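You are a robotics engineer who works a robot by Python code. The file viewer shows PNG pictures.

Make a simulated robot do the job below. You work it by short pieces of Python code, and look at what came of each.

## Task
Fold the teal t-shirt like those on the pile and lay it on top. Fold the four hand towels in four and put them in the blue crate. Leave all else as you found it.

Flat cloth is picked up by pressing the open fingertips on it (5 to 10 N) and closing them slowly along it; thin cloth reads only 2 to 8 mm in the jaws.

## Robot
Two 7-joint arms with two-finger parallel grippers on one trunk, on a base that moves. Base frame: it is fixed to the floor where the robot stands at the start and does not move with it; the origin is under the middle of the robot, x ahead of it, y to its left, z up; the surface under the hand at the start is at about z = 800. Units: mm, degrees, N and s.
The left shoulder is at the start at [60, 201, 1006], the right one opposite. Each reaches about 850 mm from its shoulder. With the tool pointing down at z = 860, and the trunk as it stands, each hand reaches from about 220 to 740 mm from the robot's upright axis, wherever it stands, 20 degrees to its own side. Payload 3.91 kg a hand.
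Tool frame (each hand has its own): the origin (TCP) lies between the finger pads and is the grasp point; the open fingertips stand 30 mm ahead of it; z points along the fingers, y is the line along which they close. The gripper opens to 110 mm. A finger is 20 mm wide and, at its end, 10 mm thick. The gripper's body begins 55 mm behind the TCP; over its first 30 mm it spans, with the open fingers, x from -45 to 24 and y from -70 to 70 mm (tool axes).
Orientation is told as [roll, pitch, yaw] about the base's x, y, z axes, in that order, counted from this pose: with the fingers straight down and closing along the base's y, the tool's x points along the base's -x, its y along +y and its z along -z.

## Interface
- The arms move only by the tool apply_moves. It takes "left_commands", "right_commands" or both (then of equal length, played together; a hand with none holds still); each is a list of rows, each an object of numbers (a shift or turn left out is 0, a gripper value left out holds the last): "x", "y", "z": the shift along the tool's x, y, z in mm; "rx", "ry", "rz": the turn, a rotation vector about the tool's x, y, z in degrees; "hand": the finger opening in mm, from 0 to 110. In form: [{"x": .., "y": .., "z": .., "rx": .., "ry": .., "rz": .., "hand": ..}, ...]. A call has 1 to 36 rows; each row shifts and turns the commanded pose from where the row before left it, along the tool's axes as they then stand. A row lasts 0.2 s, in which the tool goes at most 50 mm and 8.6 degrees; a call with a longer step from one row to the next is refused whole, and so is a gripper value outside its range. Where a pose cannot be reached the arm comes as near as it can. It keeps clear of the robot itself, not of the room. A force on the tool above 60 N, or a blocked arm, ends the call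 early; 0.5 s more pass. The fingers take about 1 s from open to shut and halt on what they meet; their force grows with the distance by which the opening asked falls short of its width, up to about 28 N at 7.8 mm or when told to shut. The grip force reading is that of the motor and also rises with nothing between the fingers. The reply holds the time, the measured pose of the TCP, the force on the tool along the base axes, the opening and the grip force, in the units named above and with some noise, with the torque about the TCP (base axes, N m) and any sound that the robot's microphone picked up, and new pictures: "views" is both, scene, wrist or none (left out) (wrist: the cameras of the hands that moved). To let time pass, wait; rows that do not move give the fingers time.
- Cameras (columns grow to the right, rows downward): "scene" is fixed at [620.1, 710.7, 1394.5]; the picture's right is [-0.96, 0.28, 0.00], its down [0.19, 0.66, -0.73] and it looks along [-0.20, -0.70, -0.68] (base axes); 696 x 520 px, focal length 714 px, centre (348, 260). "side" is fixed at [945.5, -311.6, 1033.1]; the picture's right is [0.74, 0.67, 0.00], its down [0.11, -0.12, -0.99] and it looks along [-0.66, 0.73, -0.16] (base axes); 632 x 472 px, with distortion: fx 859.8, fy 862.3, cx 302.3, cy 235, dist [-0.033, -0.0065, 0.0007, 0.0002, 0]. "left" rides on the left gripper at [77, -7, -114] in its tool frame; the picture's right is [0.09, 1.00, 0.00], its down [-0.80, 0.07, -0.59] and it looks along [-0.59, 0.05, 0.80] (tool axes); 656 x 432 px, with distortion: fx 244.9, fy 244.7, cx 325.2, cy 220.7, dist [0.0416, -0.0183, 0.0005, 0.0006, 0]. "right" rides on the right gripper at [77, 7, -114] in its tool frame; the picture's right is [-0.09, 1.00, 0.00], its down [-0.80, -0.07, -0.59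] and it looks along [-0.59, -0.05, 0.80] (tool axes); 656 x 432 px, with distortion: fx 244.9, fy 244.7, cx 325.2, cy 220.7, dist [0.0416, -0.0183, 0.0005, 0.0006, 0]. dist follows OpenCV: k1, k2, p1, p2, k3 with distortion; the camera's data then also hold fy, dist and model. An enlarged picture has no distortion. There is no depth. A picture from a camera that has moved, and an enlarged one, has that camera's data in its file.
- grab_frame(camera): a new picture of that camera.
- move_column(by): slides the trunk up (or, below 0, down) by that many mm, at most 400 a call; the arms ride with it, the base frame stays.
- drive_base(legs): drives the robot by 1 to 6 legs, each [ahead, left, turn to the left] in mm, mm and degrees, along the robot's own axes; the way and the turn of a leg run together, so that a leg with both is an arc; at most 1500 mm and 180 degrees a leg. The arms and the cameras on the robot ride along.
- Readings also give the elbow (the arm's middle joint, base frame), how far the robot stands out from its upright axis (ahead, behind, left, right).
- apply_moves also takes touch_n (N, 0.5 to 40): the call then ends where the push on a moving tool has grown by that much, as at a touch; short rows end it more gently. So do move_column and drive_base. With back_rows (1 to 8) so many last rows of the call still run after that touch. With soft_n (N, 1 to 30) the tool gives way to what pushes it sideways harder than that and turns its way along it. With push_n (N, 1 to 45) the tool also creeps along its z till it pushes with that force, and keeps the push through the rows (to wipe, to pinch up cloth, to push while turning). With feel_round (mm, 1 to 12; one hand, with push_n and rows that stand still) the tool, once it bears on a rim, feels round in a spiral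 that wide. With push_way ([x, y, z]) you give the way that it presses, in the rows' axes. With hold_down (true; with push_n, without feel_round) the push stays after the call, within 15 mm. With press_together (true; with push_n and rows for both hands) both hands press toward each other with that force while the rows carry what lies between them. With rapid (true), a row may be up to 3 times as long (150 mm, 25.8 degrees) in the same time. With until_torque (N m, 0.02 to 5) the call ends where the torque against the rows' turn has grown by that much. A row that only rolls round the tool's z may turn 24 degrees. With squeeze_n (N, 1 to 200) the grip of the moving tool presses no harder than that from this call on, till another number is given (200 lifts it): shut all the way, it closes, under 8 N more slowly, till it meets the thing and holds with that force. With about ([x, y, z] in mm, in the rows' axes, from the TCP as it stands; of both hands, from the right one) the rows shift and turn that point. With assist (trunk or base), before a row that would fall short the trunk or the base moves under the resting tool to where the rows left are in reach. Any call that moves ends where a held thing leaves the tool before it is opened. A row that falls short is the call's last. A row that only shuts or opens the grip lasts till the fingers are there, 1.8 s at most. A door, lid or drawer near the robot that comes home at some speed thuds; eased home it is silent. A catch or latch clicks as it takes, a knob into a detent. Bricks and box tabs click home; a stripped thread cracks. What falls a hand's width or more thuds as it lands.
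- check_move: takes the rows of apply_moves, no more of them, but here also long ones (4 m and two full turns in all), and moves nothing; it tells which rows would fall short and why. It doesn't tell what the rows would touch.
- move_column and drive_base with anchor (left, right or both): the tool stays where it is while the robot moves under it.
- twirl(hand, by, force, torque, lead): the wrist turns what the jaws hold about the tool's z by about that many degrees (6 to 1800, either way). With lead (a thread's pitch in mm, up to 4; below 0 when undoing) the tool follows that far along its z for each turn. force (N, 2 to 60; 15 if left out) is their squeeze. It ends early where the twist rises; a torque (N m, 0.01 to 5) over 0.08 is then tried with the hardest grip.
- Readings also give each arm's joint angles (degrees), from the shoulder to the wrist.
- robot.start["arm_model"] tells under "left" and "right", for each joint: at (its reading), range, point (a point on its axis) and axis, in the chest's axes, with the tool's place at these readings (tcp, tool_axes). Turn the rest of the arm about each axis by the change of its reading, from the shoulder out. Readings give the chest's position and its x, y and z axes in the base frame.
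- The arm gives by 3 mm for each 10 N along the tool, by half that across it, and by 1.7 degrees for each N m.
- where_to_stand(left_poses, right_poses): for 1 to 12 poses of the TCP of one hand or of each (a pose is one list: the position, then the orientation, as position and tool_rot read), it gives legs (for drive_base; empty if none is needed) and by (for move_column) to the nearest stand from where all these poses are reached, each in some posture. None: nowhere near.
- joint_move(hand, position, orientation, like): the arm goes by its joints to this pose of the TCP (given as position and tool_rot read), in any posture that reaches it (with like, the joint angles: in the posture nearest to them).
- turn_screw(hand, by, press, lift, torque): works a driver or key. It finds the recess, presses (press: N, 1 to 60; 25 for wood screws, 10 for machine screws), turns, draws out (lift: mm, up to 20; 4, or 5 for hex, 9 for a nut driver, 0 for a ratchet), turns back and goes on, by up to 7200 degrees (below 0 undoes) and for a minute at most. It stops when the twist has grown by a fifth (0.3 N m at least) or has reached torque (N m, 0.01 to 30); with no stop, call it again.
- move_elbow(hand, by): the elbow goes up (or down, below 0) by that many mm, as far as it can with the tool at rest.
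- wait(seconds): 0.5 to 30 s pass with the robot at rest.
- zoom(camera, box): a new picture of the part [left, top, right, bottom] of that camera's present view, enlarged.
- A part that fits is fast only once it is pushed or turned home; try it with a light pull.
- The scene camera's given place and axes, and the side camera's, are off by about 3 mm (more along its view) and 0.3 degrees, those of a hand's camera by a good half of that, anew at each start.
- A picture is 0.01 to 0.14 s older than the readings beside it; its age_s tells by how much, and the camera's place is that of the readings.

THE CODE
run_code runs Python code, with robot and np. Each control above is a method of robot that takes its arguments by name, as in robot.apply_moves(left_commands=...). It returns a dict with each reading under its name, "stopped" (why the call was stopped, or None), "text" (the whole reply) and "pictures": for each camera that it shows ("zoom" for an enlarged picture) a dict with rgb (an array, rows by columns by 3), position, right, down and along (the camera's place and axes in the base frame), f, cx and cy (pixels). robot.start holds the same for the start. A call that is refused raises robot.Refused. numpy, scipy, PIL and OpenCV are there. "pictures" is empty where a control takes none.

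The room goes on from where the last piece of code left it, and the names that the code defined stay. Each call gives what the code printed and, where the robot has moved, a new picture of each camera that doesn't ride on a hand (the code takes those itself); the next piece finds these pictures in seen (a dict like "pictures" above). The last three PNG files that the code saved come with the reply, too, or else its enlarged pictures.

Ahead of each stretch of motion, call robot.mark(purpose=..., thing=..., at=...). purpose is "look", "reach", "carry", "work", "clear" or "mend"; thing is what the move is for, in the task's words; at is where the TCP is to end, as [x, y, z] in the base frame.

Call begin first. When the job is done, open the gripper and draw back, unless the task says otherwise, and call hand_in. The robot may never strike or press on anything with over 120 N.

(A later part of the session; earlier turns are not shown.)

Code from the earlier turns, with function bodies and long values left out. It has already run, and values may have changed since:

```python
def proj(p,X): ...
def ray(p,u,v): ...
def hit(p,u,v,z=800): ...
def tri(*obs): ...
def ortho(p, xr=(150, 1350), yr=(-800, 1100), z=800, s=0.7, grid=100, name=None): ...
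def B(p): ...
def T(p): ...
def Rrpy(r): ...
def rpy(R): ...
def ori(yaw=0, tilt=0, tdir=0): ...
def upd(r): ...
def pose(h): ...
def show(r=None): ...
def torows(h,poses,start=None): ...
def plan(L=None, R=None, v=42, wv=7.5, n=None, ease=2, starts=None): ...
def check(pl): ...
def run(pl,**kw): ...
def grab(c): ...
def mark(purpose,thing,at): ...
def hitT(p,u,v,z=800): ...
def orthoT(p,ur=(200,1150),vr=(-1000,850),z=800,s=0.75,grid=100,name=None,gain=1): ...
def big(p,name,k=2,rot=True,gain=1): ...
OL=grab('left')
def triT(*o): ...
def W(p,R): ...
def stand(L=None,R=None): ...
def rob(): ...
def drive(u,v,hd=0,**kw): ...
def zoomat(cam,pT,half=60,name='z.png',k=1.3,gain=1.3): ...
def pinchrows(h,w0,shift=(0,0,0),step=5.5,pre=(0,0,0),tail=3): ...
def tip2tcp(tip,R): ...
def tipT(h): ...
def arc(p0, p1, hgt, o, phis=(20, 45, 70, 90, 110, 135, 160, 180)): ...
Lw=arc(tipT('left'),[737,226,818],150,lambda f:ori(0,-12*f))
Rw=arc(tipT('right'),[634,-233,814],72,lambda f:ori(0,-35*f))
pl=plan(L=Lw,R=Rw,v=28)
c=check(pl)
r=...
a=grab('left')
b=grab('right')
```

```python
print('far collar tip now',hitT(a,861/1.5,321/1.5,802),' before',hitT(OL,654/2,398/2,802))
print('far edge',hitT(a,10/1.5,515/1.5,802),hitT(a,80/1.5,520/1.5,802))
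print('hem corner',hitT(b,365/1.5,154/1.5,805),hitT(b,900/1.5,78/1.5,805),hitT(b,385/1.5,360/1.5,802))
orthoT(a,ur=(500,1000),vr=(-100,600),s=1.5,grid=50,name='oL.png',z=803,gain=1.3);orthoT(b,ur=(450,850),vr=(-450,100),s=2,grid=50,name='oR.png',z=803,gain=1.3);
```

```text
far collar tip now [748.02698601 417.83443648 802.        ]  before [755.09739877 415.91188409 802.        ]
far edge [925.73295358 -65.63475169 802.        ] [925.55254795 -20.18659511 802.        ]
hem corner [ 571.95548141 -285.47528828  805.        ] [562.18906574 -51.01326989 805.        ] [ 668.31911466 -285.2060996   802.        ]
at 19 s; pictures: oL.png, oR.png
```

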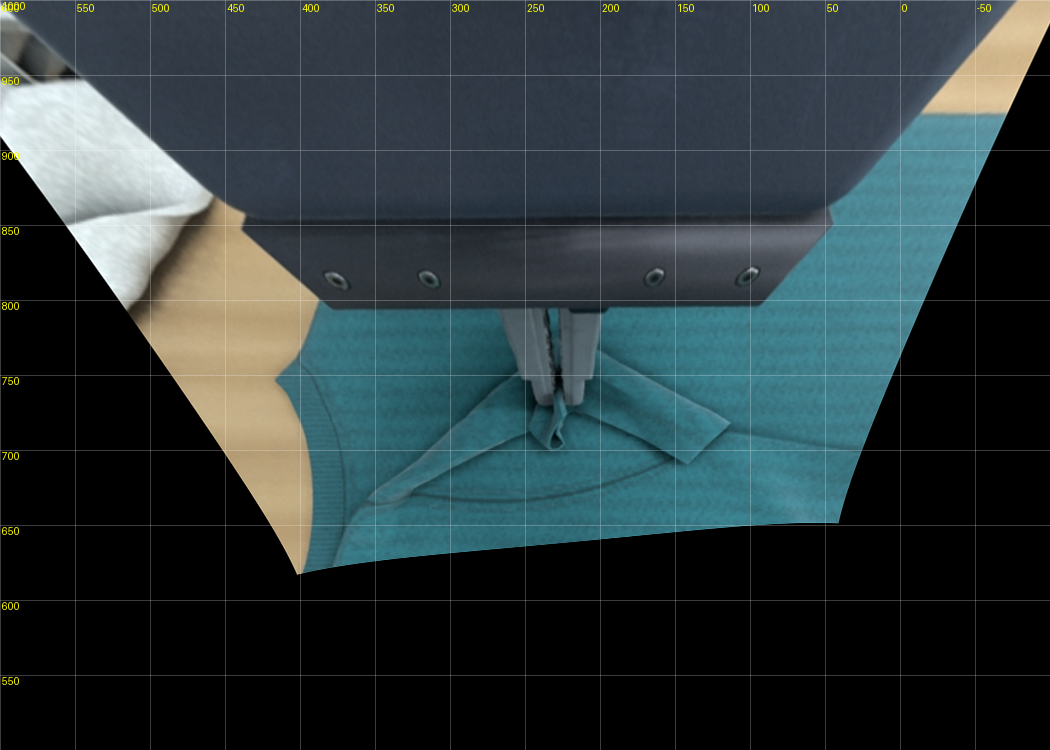

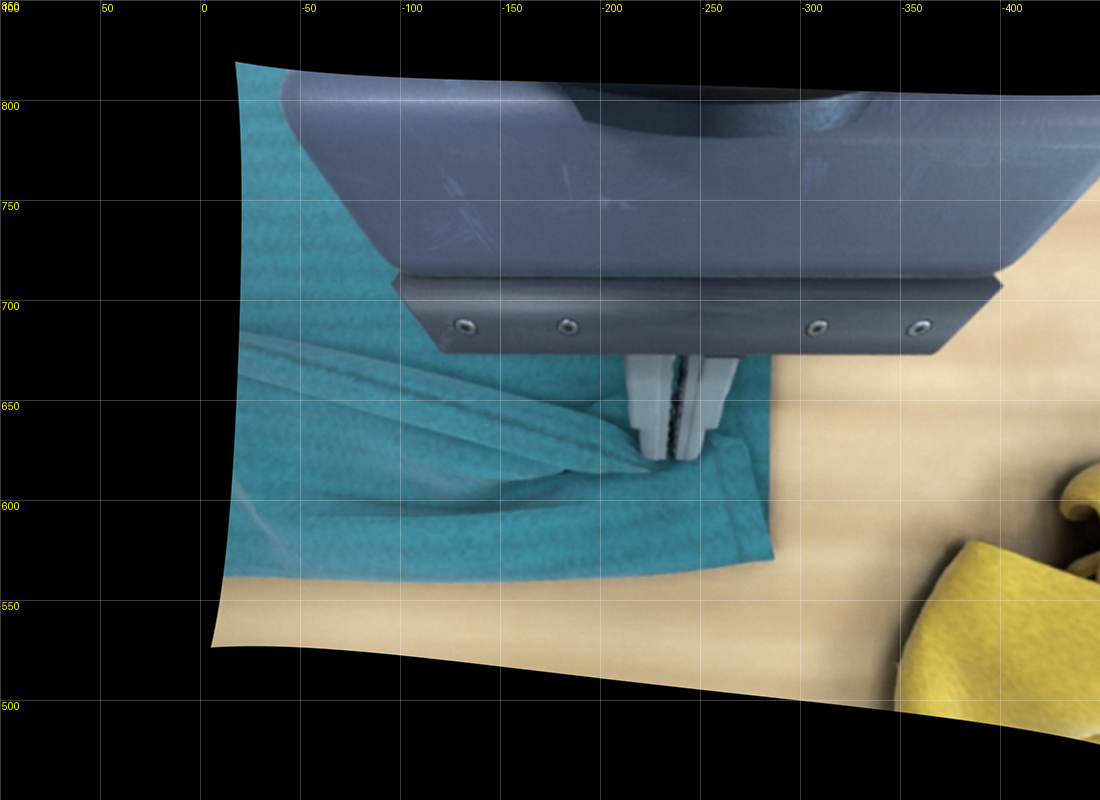

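```python
def tp(p,R,w=None): return (tip2tcp(p,R),R,w)
Lw=[tp([690,226,890],ori(0,-10)),tp([580,226,955],ori(0,-3)),tp([470,226,925],ori(0,5)),tp([540,226,935],ori(0,-5)),tp([630,226,895],ori(0,-17)),tp([682,226,820],ori(0,-24))]
Rw=[tp([615,-233,845],ori(0,-28)),tp([560,-233,865],ori(0,-12)),tp([500,-233,838],ori(0,0)),tp([535,-233,848],ori(0,-14)),tp([568,-233,838],ori(0,-28)),tp([584,-233,819],ori(0,-36))]
pl=plan(L=Lw,R=Rw,v=30); c=check(pl)
if 'every row' in c['text']:
    mark('mend','teal t-shirt',Lw[-1][0]); r=run(pl); show(r)
a=grab('left');b=grab('right');big(a,'left.png',1.5);big(b,'right.png',1.5); orthoT(grab('scene'),ur=(280,950),vr=(-400,500),s=1.3,grid=50,name='oS.png',z=803,gain=1.3);
```

```text
23 rows: every row is in reach
left T [694.4 226.  847.6] rpyT [-0.2 24.  -0. ] F [-0.5 -0.3  0.2] w 4.2 gf 7.7 q [5.1, 73.1, 11.6, 27.5, -29.9, 104.5, 3.8] elb [ 468.  246. 1088.]
right T [ 601.1 -233.5  840.9] rpyT [ 0.1 36.1  0.2] F [-0.1  1.4  2.3] w 3.1 gf 28.3 q [-5.3, 62.9, -15.0, 56.5, -6.4, 97.0, 1.8] elb [ 446. -244. 1160.]
t 23.9 robot [ 83.3 -17.4] 0.1 chest z 1005.3 [740.0, 290.0, 330.0, 290.0]
at 24 s; pictures: scene, side, left.png, right.png, oS.png
```

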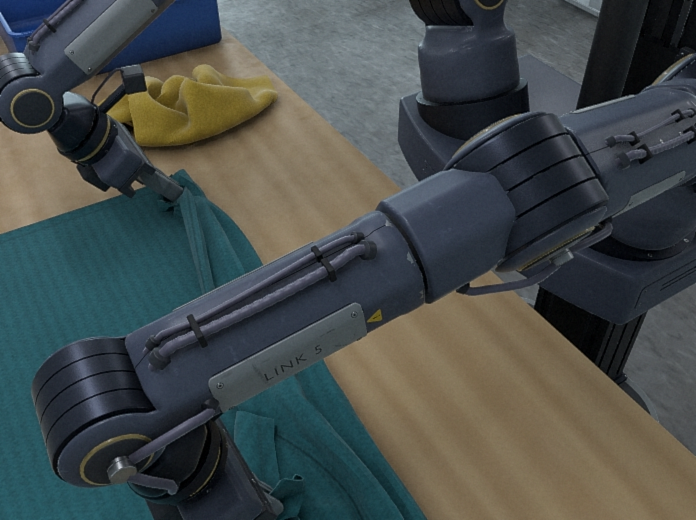

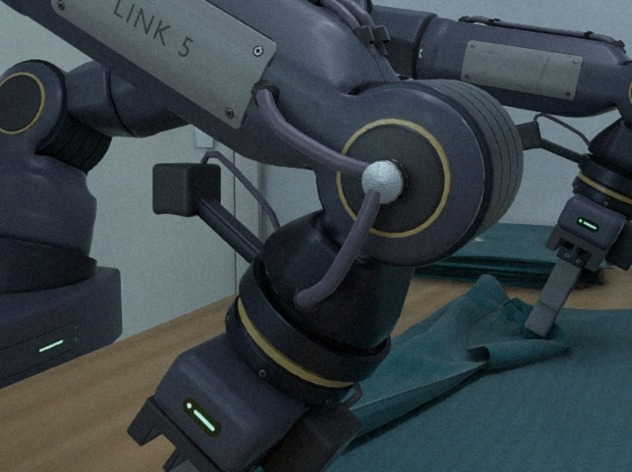

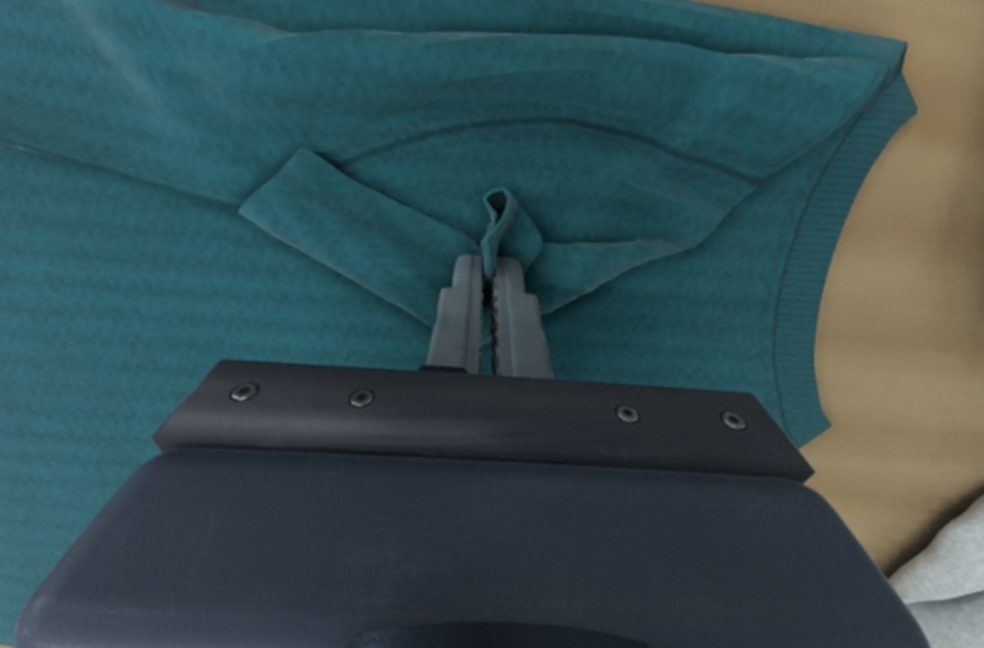

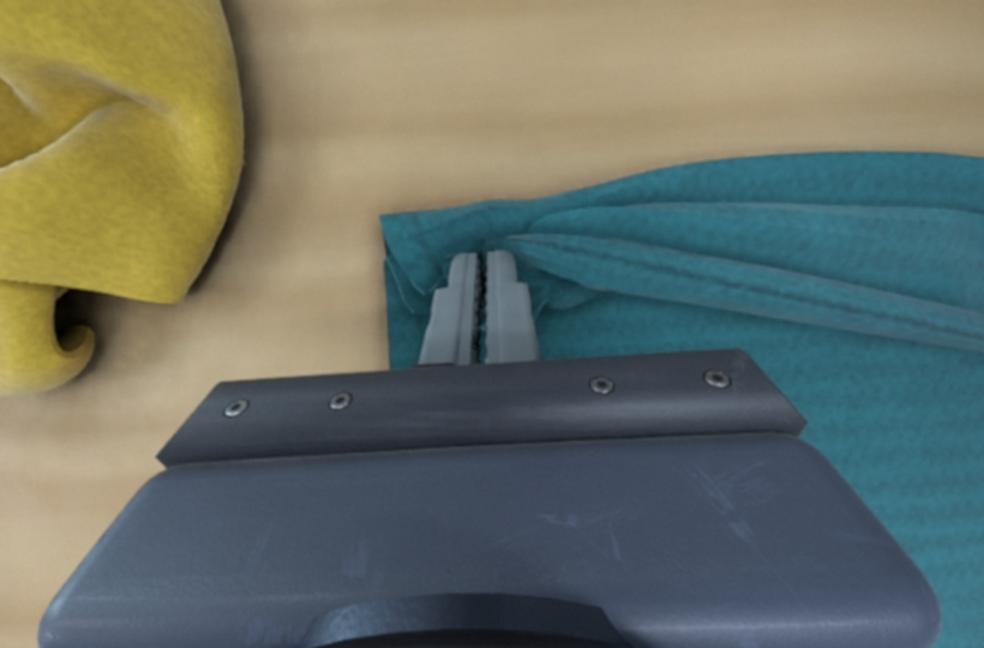

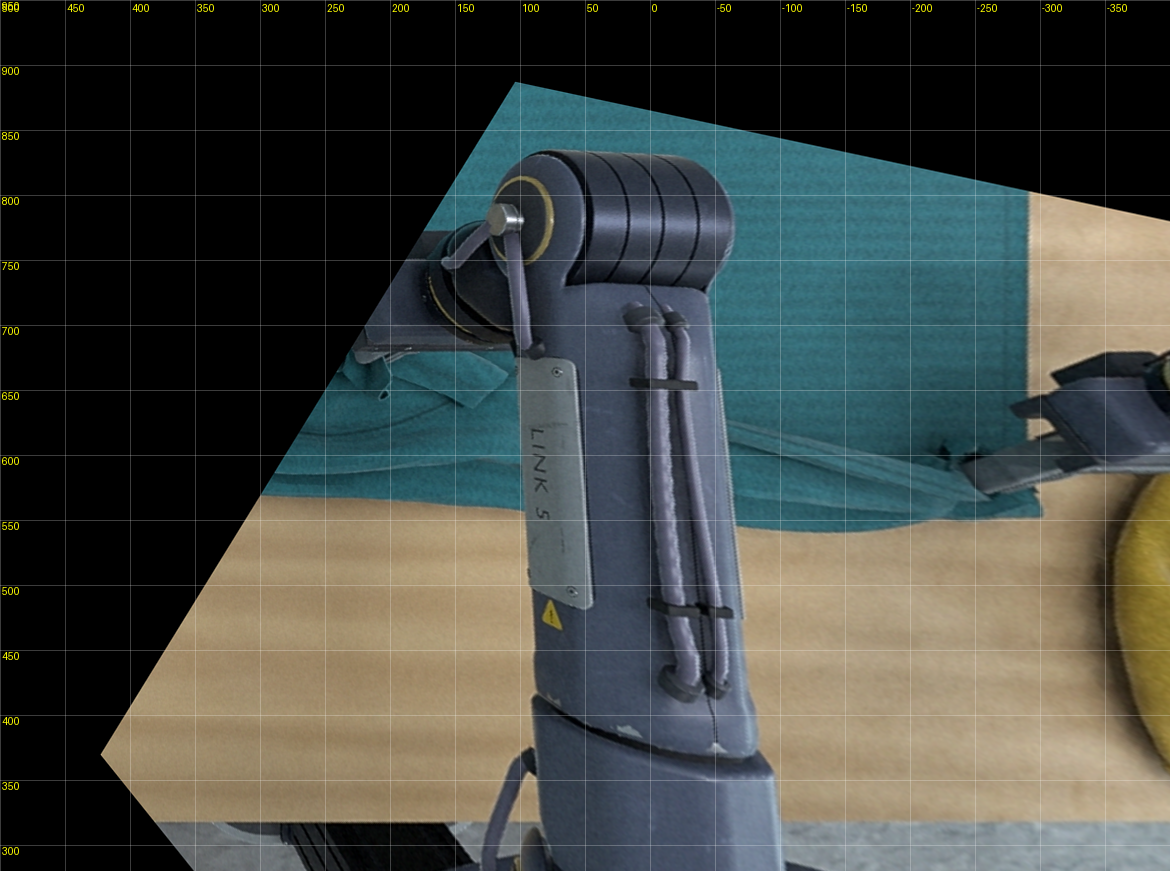

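```python
Lw=[tp([690,226,880],ori(0,-15)),tp([580,226,955],ori(0,-3)),tp([470,226,925],ori(0,3)),tp([410,226,870],ori(0,6)),tp([385,226,830],ori(0,6))]
Rw=[tp([585,-233,835],ori(0,-28)),tp([550,-233,853],ori(0,-12)),tp([510,-233,848],ori(0,0)),tp([485,-233,833],ori(0,8)),tp([474,-233,820],ori(0,12))]
pl=plan(L=Lw,R=Rw,v=32); c=check(pl)
if 'every row' in c['text']:
    mark('mend','teal t-shirt',Lw[-1][0]); r=run(pl); show(r)
orthoT(grab('scene'),ur=(280,950),vr=(-400,500),s=1.3,grid=50,name='oS.png',z=803,gain=1.3);
```

```text
17 rows: every row is in reach
left T [381.9 226.  860.5] rpyT [ 0.4 -5.8  0.1] F [ 0.1 -0.   0.2] w 4.2 gf 7.4 q [13.8, 8.8, 9.9, 139.6, -44.0, 31.6, 32.8] elb [ 196.  311. 1316.]
right T [ 467.5 -232.9  849.6] rpyT [ -0.1 -12.    0.1] F [ 0.2 -0.3  0.2] w 3.1 gf 27.9 q [-24.1, 22.9, -27.5, 129.0, -27.9, 19.9, 22.9] elb [ 267. -275. 1317.]
t 28.2 robot [ 83.4 -17.5] 0.1 chest z 1006.1 [410.0, 290.0, 400.0, 310.0]
at 28 s; pictures: scene, side, oS.png
```

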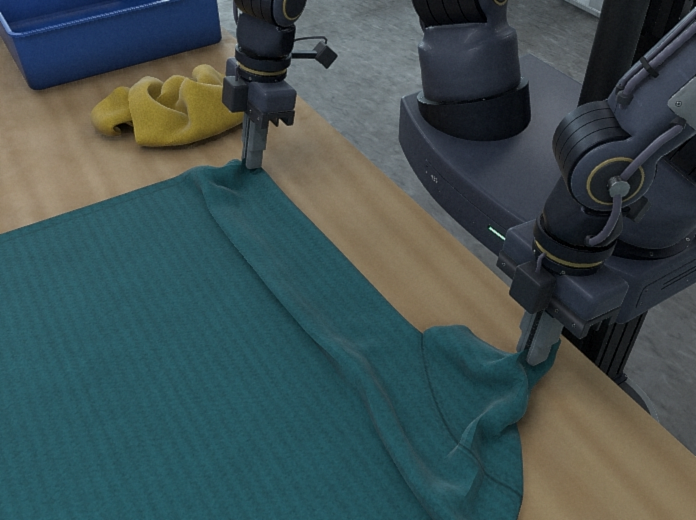

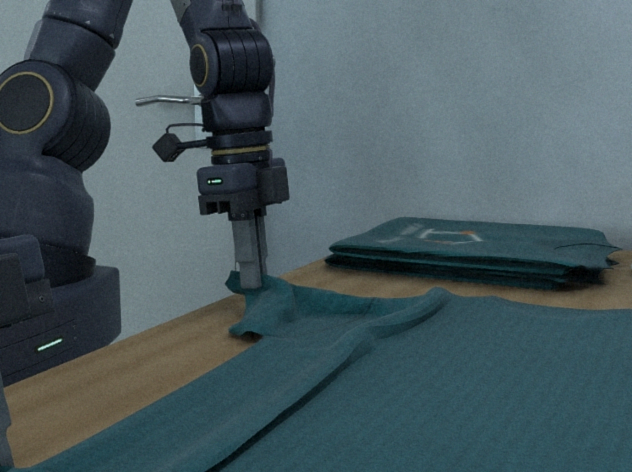

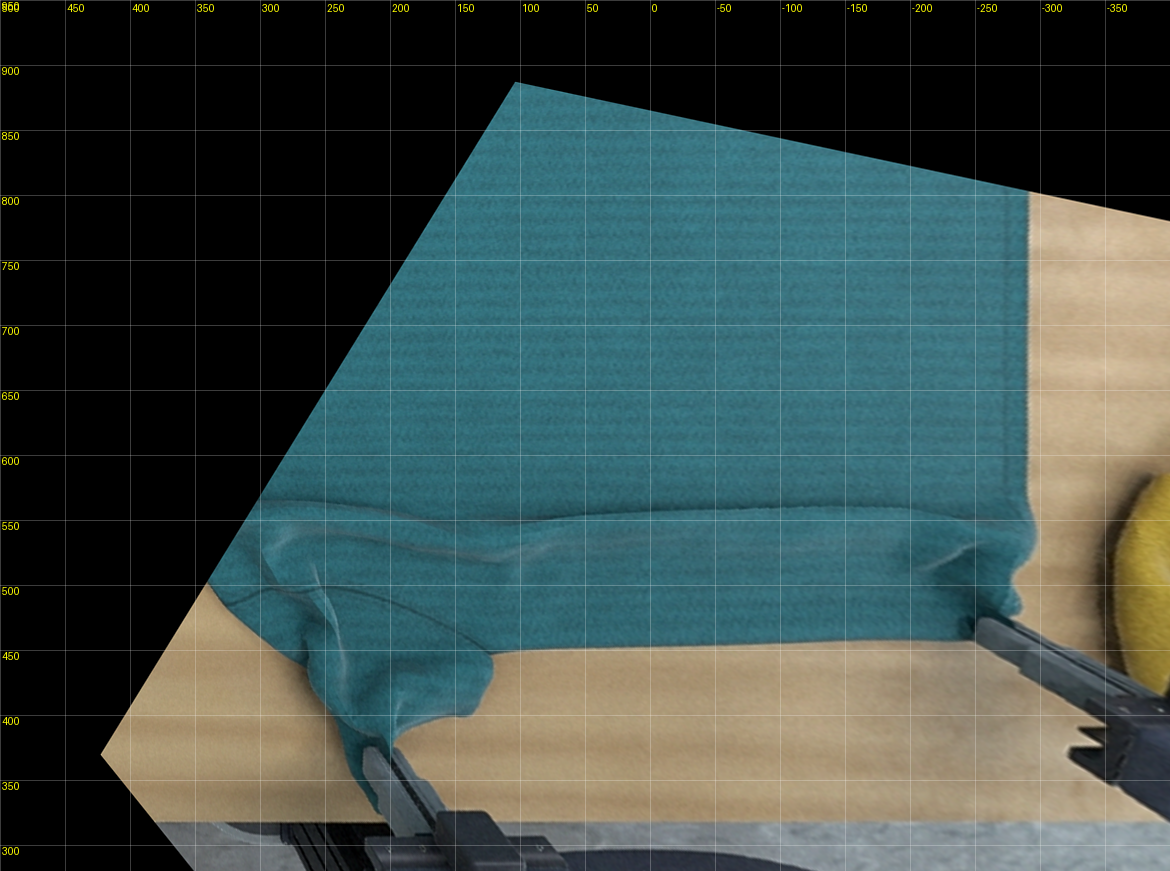

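```python
pl=plan(L=[tp([341,226,811],ori(0,0))],R=[tp([441,-233,811],ori(0,12))],v=20,ease=1); c=check(pl)
mark('mend','teal t-shirt',[341,226,841]); r=run(pl); show(r)
orthoT(grab('scene'),ur=(280,950),vr=(-400,500),s=1.3,grid=50,name='oS.png',z=803,gain=1.3);
```

```text
4 rows: every row is in reach
left T [340.6 225.9 841.3] rpyT [-0.3  0.3 -0.2] F [ 0.5 -0.2  0. ] w 4.2 gf 8.1 q [15.2, 10.2, 8.4, 143.9, -43.9, 31.4, 31.6] elb [ 203.  313. 1313.]
right T [ 435.  -232.9  840.2] rpyT [ -0.1 -12.    0.1] F [ 0.2 -0.1  0. ] w 3.1 gf 28.0 q [-28.3, 22.0, -32.6, 135.5, -31.8, 14.8, 26.8] elb [ 258. -269. 1321.]
t 29.5 robot [ 83.4 -17.5] 0.1 chest z 1006.1 [380.0, 290.0, 400.0, 310.0]
at 30 s; pictures: scene, side, oS.png
```

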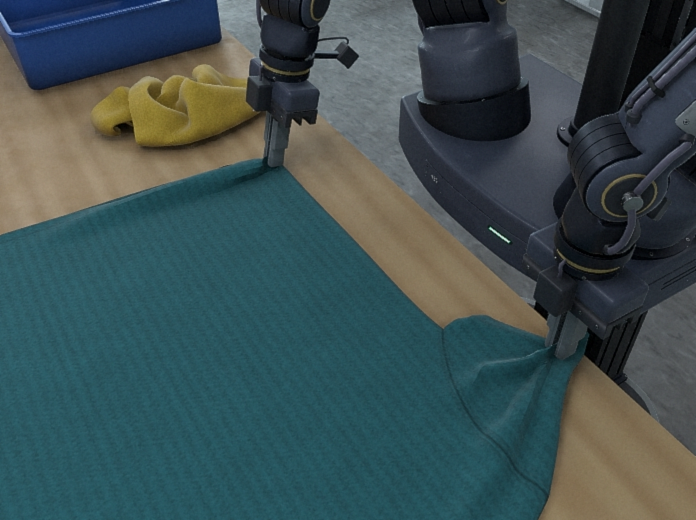

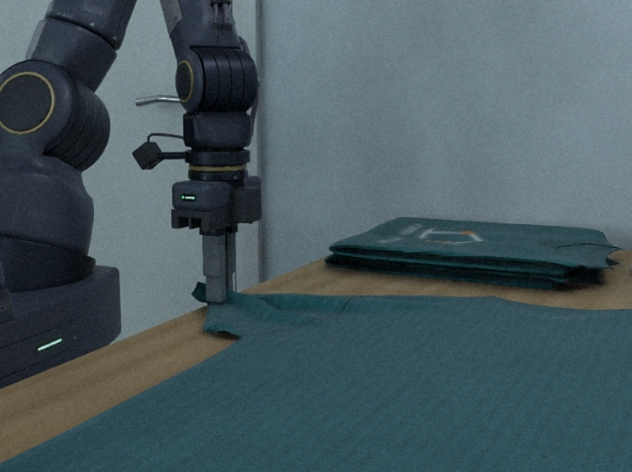

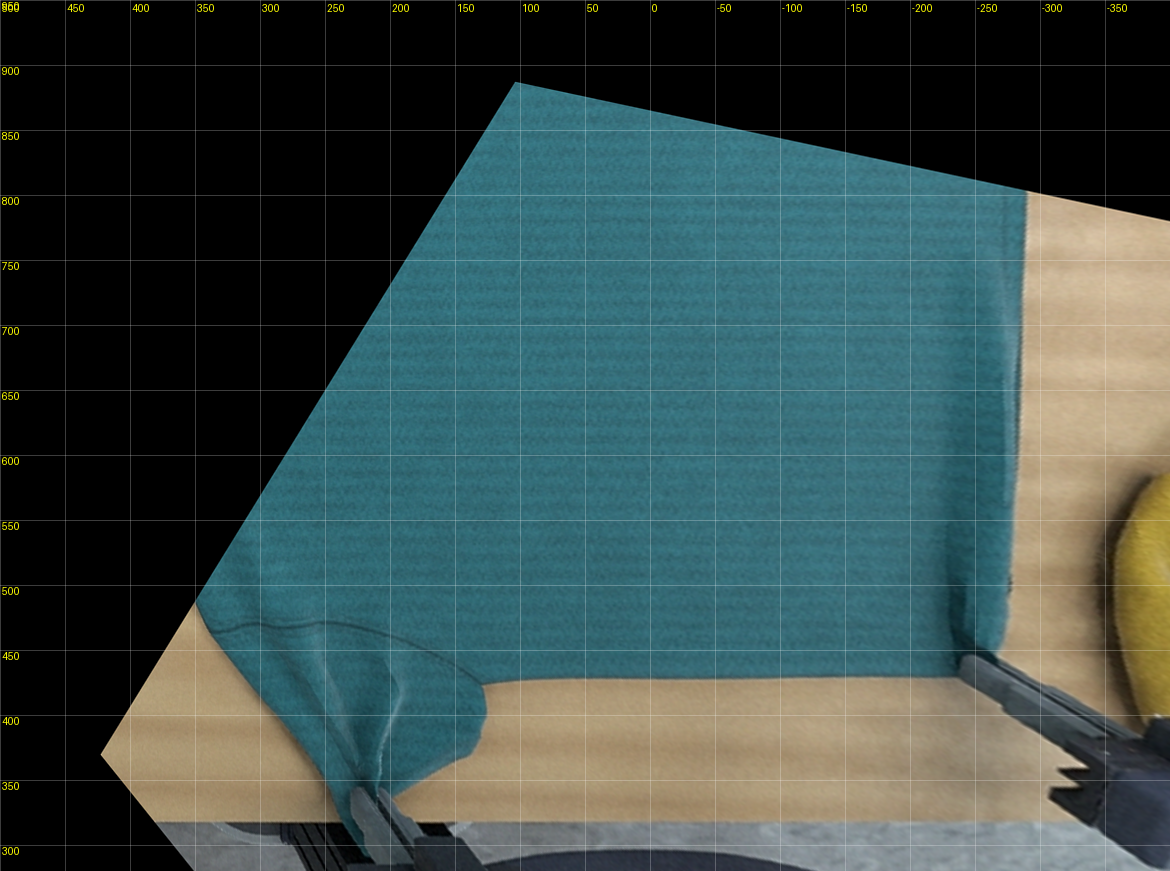

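```python
def spiral(p0,c,p1,o,k=0.92,phis=(15,35,60,90,120,145,165,180)):
    # fingertip from p0 over the fold point c (on the table) to p1
    p0=np.array(p0,float);p1=np.array(p1,float);c=np.array(c,float);w=[]
    r0=np.linalg.norm((p0-c)[:2]);r1=np.linalg.norm((p1-c)[:2]);d0=(p0-c)[:2]/r0;d1=(p1-c)[:2]/r1
    for ph in phis:
        f=ph/180;r=r0+(r1-r0)*f;cs=np.cos(np.radians(ph))
        xy=c[:2]+r*(cs*d0 if cs>0 else -cs*d1); z=p0[2]+(p1[2]-p0[2])*f
        z=max(z,800+(z-800)*abs(cs)+k*r*np.sin(np.radians(ph)))
        w.append(tp([xy[0],xy[1],z],o(f)))
    return w
Lw=spiral(tipT('left'),[538,226,800],[678,226,820],lambda f:ori(0,-25*f));Rw=spiral(tipT('right'),[538,-233,800],[582,-236,821],lambda f:ori(0,12-56*f))
pl=plan(L=Lw,R=Rw,v=30); c=check(pl)
if 'every row' in c['text']:
    mark('work','teal t-shirt',Lw[-1][0]); r=run(pl); show(r)
a=grab('left');b=grab('right');big(a,'left.png',1.5);big(b,'right.png',1.5); orthoT(grab('scene'),ur=(280,950),vr=(-400,500),s=1.3,grid=50,name='oS.png',z=803,gain=1.3);
```

```text
19 rows: every row is in reach
left T [691.2 226.2 849. ] rpyT [ 0.1 24.9  0.1] F [-0.4 -0.4  0.5] w 4.2 gf 7.8 q [5.0, 72.8, 10.8, 28.1, -29.3, 104.9, 3.9] elb [ 467.  246. 1090.]
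right T [ 602.4 -236.5  843.1] rpyT [ 0.4 43.8  0.3] F [0.3 0.8 1.4] w 3.1 gf 28.3 q [-4.0, 68.6, -16.3, 47.5, -4.8, 107.8, 0.3] elb [ 461. -240. 1129.]
t 33.8 robot [ 83.3 -17.4] 0.1 chest z 1005.8 [740.0, 290.0, 330.0, 290.0]
at 34 s; pictures: scene, side, left.png, right.png, oS.png
```

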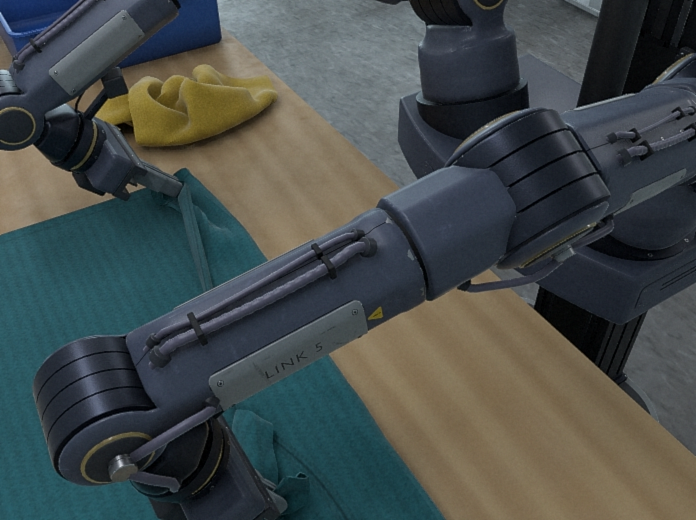

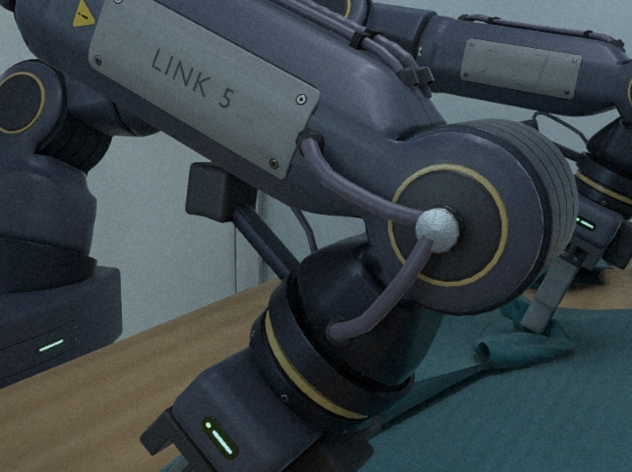

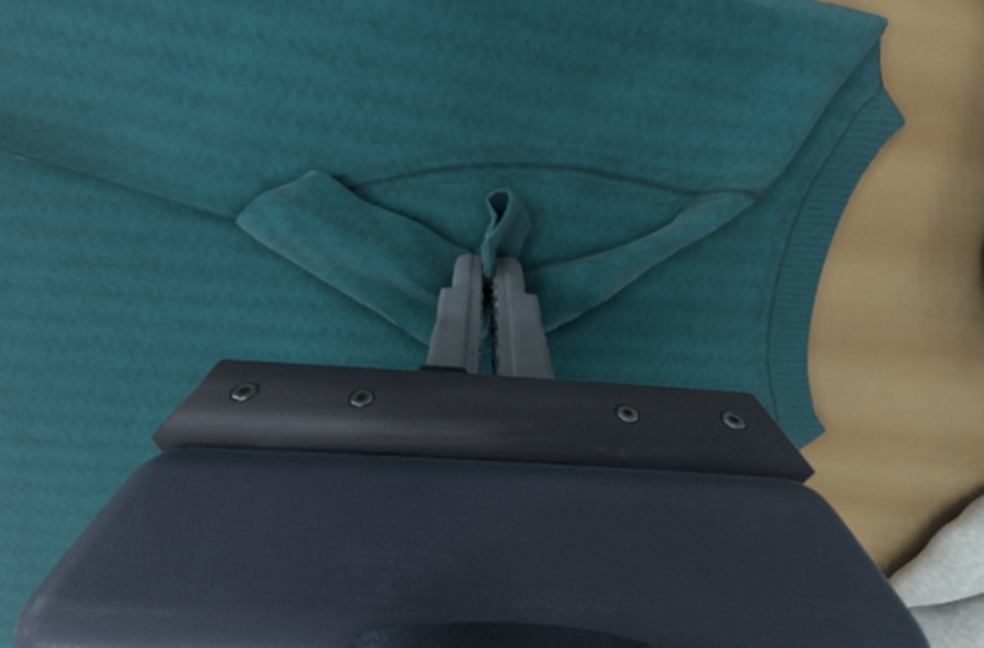

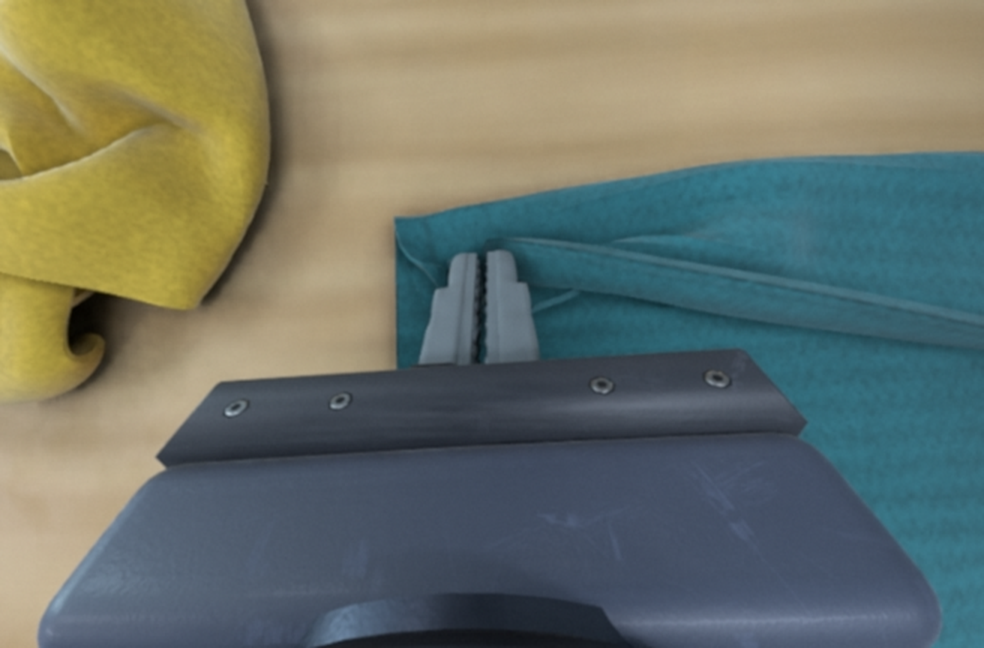

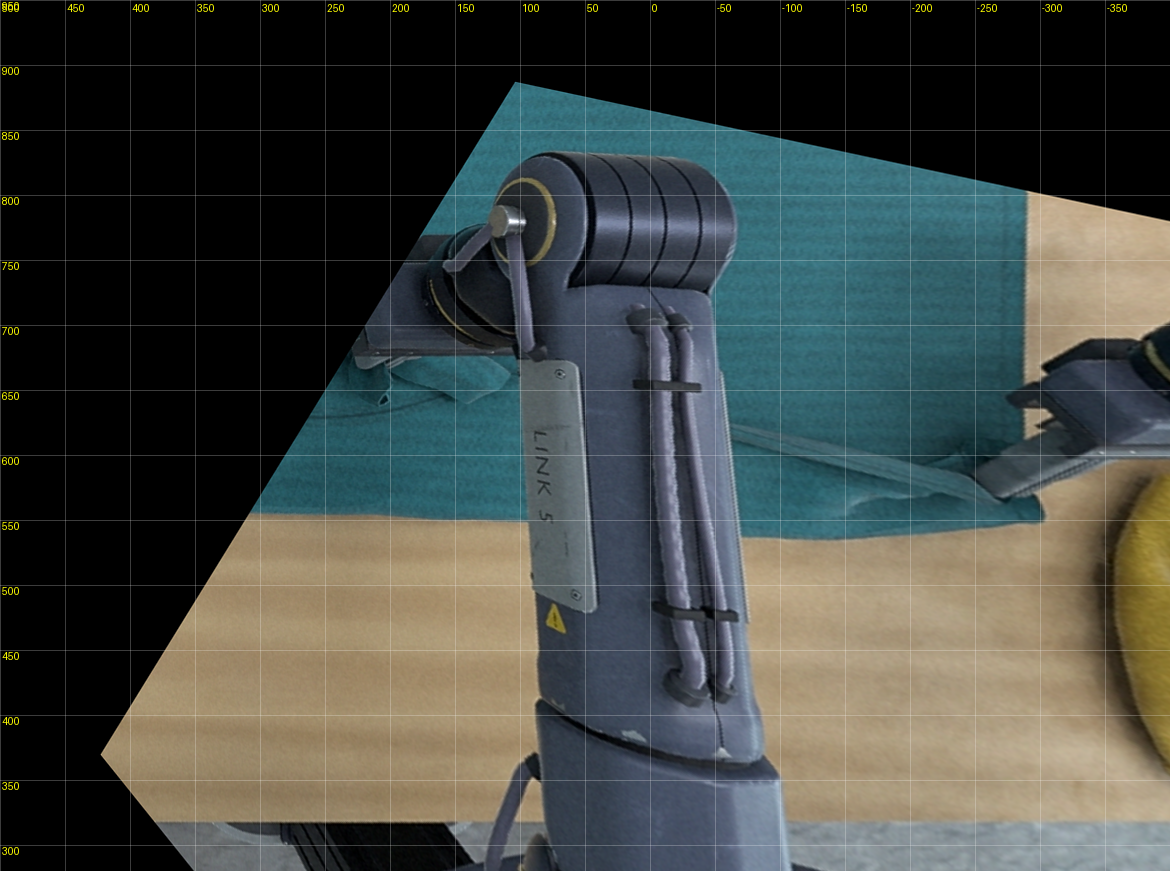

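```python
def still(h,w,n=3): return [dict(x=0.,hand=float(w))]*n
mark('clear','teal t-shirt',[620,226,1040])
pl=plan(L=[([695,226,900],ori(0,-18),40),([600,226,1040],ori(0,0),40)],R=[([625,-236,885],ori(0,-35),40),([600,-236,1040],ori(0,0),40)])
pl={h:[dict(x=0.,hand=15.),dict(x=0.,hand=30.),dict(x=0.,hand=40.),dict(x=0.)]+x for h,x in pl.items()}
r=run(pl); show(r)
a=grab('left');b=grab('right');big(a,'left.png',1.5);big(b,'right.png',1.5); orthoT(grab('scene'),ur=(280,950),vr=(-400,500),s=1.3,grid=50,name='oS.png',z=803,gain=1.3);
```

```text
left T [ 599.5  225.9 1040. ] rpyT [ 0.1 -0.3  0.1] F [ 0.1 -0.4 -0.1] w 40.2 gf 0.1 q [6.0, 26.6, 17.6, 76.1, -27.9, 82.6, 14.6] elb [ 296.  303. 1284.]
right T [ 599.8 -236.3 1039.7] rpyT [-0.1 -0.1 -0.1] F [-0.1 -0.2  0.4] w 40.2 gf 0.1 q [-21.2, 27.6, -19.8, 76.5, -11.4, 78.6, 6.0] elb [ 293. -267. 1307.]
t 51.1 robot [ 83.4 -17.5] 0.1 chest z 1005.5 [560.0, 290.0, 390.0, 310.0]
at 51 s; pictures: scene, side, left.png, right.png, oS.png
```

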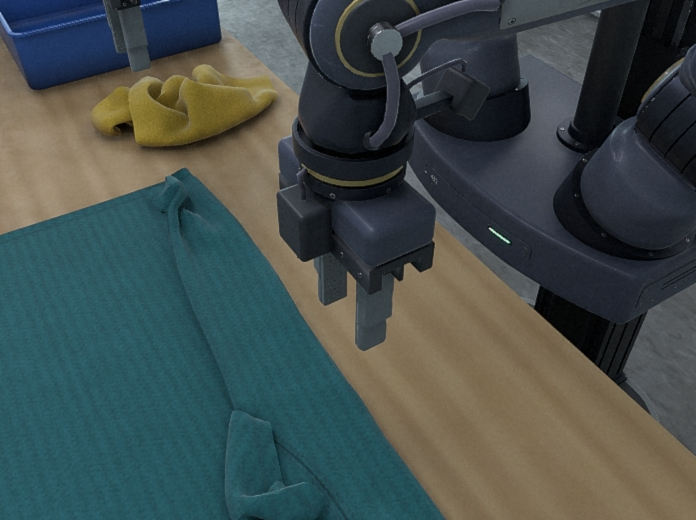

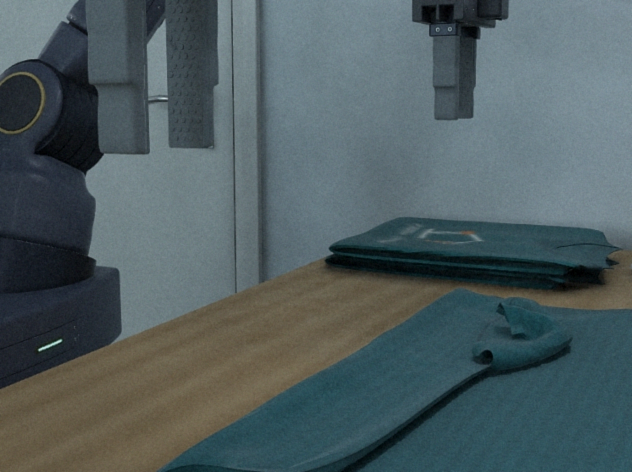

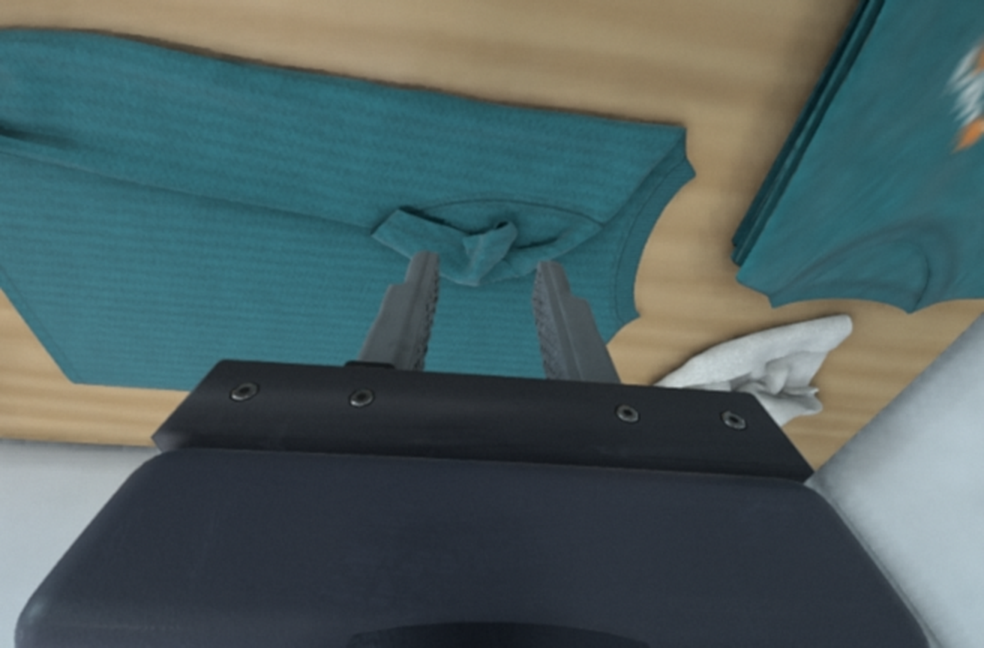

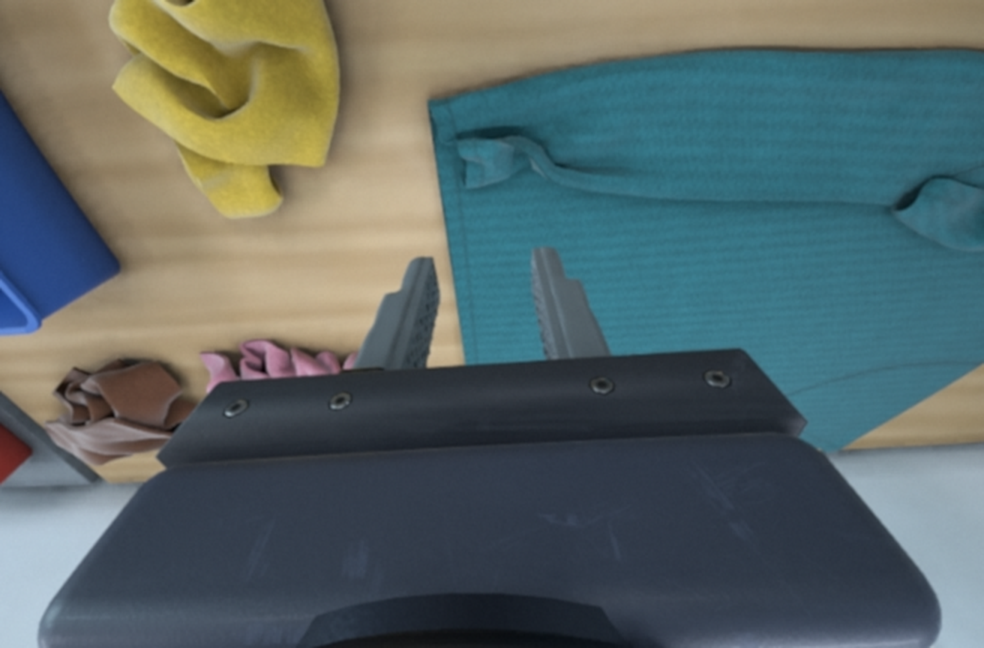

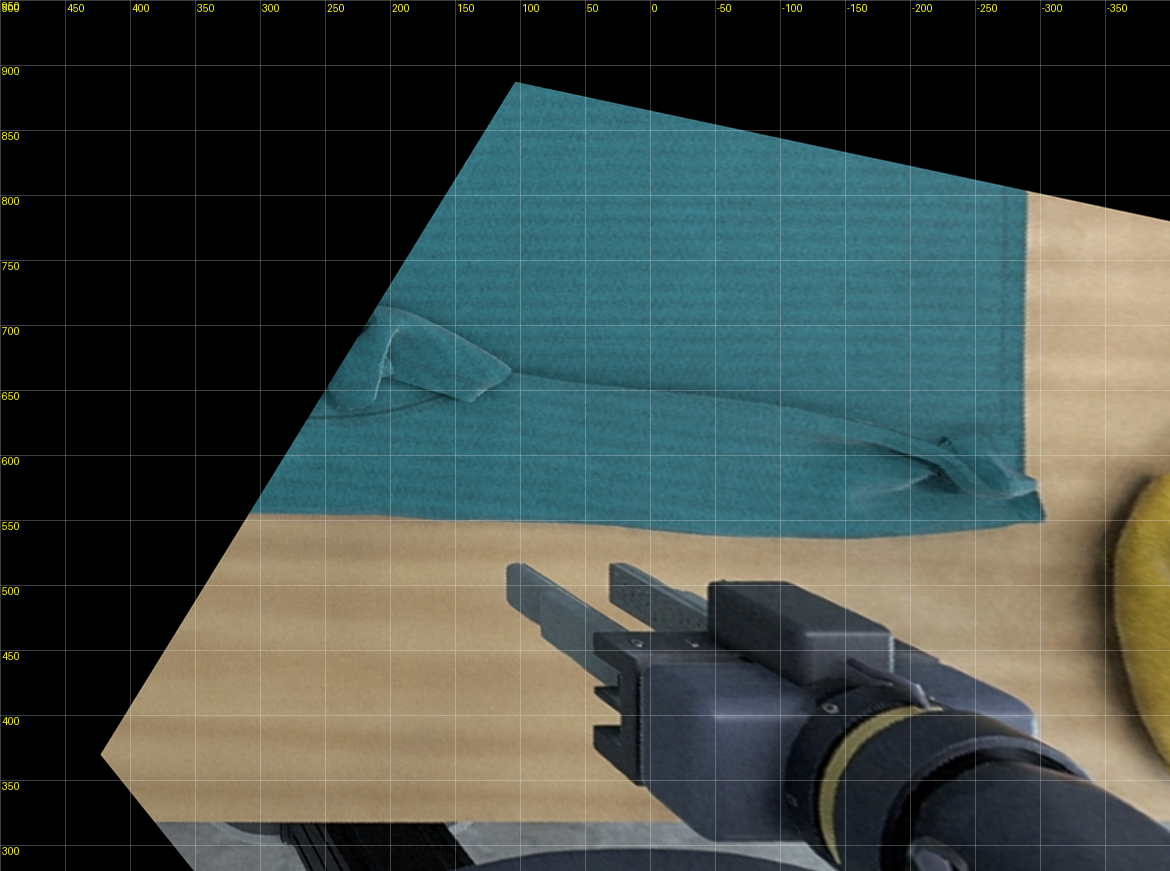

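```python
zoomat('side',[680,210,815],75,'z1.png',gain=1.8);zoomat('left',[680,220,810],100,'z2.png',gain=1.5);zoomat('right',[590,-240,810],70,'z3.png',gain=1.4);
```

```text
at 51 s; pictures: z1.png, z2.png, z3.png
```

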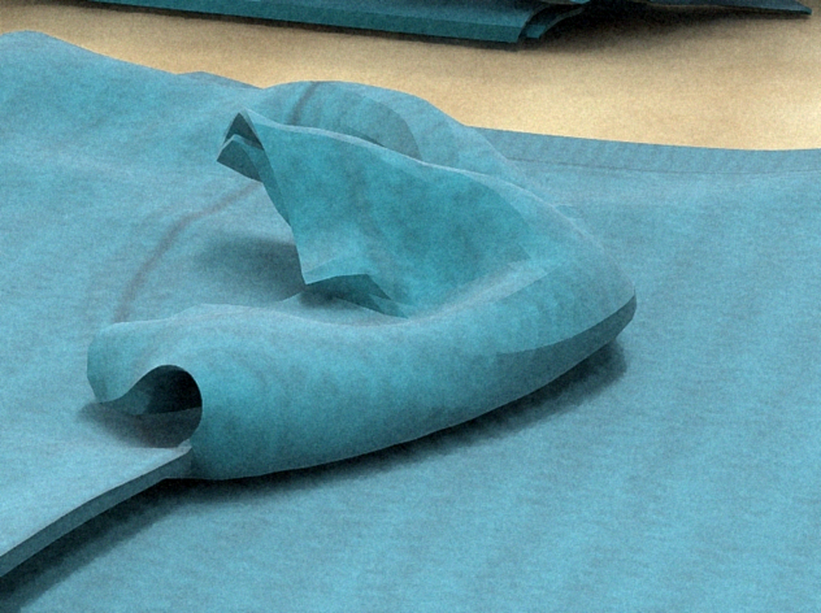

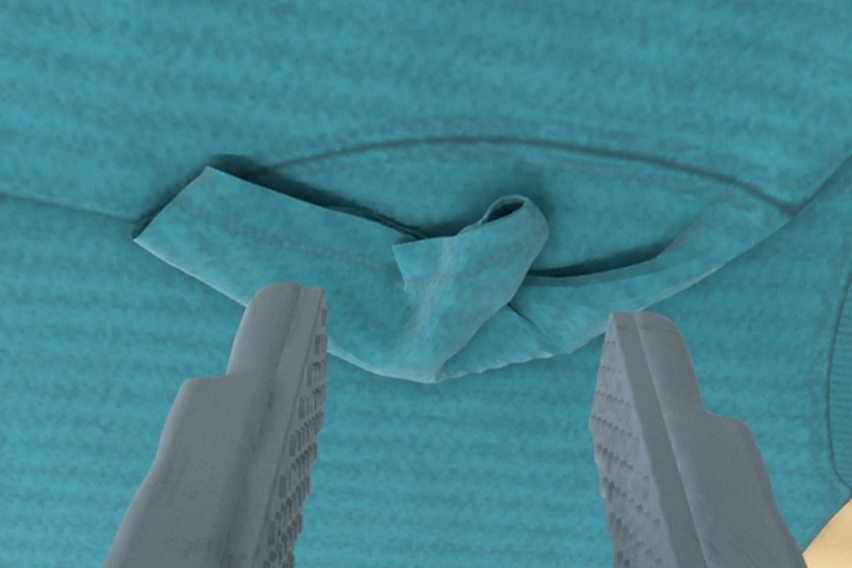

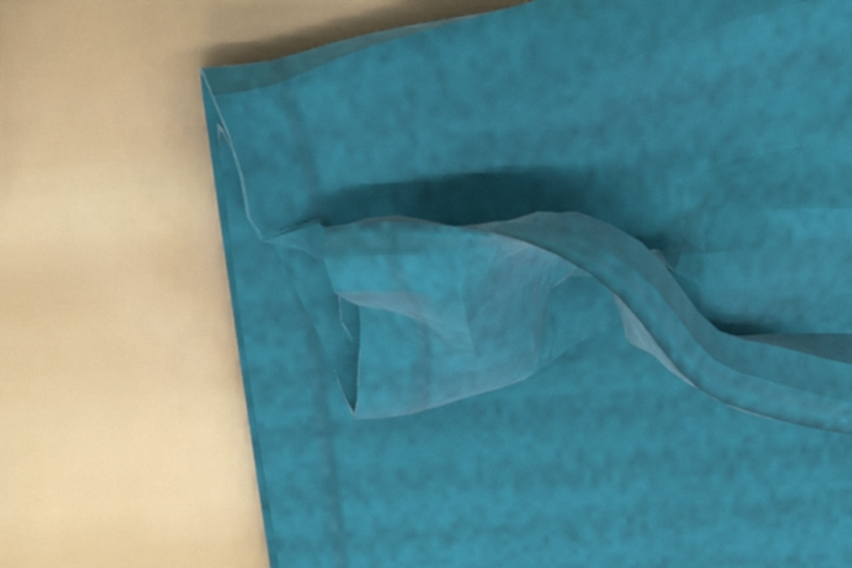

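```python
zs=zoomat('side',[680,210,815],75,'z1.png',gain=1.8);zl=zoomat('left',[680,220,810],100,'z2.png',gain=1.5);zr=zoomat('right',[590,-240,810],70,'z3.png',gain=1.4); zc=zoomat('scene',[590,-240,810],60,'z4.png',gain=1.6)
k=1.3
print('tip',triT((zs,243/k,113/k),(zl,520/k,198/k)))
print('cuff corner',triT((zs,305/k,283/k),(zl,393/k,245/k)))
print('apex',triT((zs,635/k,300/k),(zl,437/k,381/k)))
print('armpit',triT((zs,190/k,450/k),(zl,135/k,236/k)))
print('roll',triT((zs,92/k,345/k),(zl,210/k,167/k)))
for uv in[(203,68),(265,237),(355,415),(550,213),(690,385),(530,378)]: print(hitT(zr,uv[0]/k,uv[1]/k,815).round())
```

```text
tip (array([639.6, 247.2, 834.9]), array([2.3, 2.3]))
cuff corner (array([662.9, 207.2, 818. ]), array([0.3, 0.3]))
apex (array([713.7, 225.7, 817.1]), array([0.8, 0.8]))
armpit (array([667.3, 120. , 815.3]), array([1.7, 1.7]))
roll (array([642.1, 148.1, 820.2]), array([0.6, 0.6]))
[ 547. -279.  815.]
[ 577. -272.  815.]
[ 614. -258.  815.]
[ 578. -214.  815.]
[ 614. -185.  815.]
[ 609. -220.  815.]
at 51 s; pictures: z2.png, z3.png, z4.png
```

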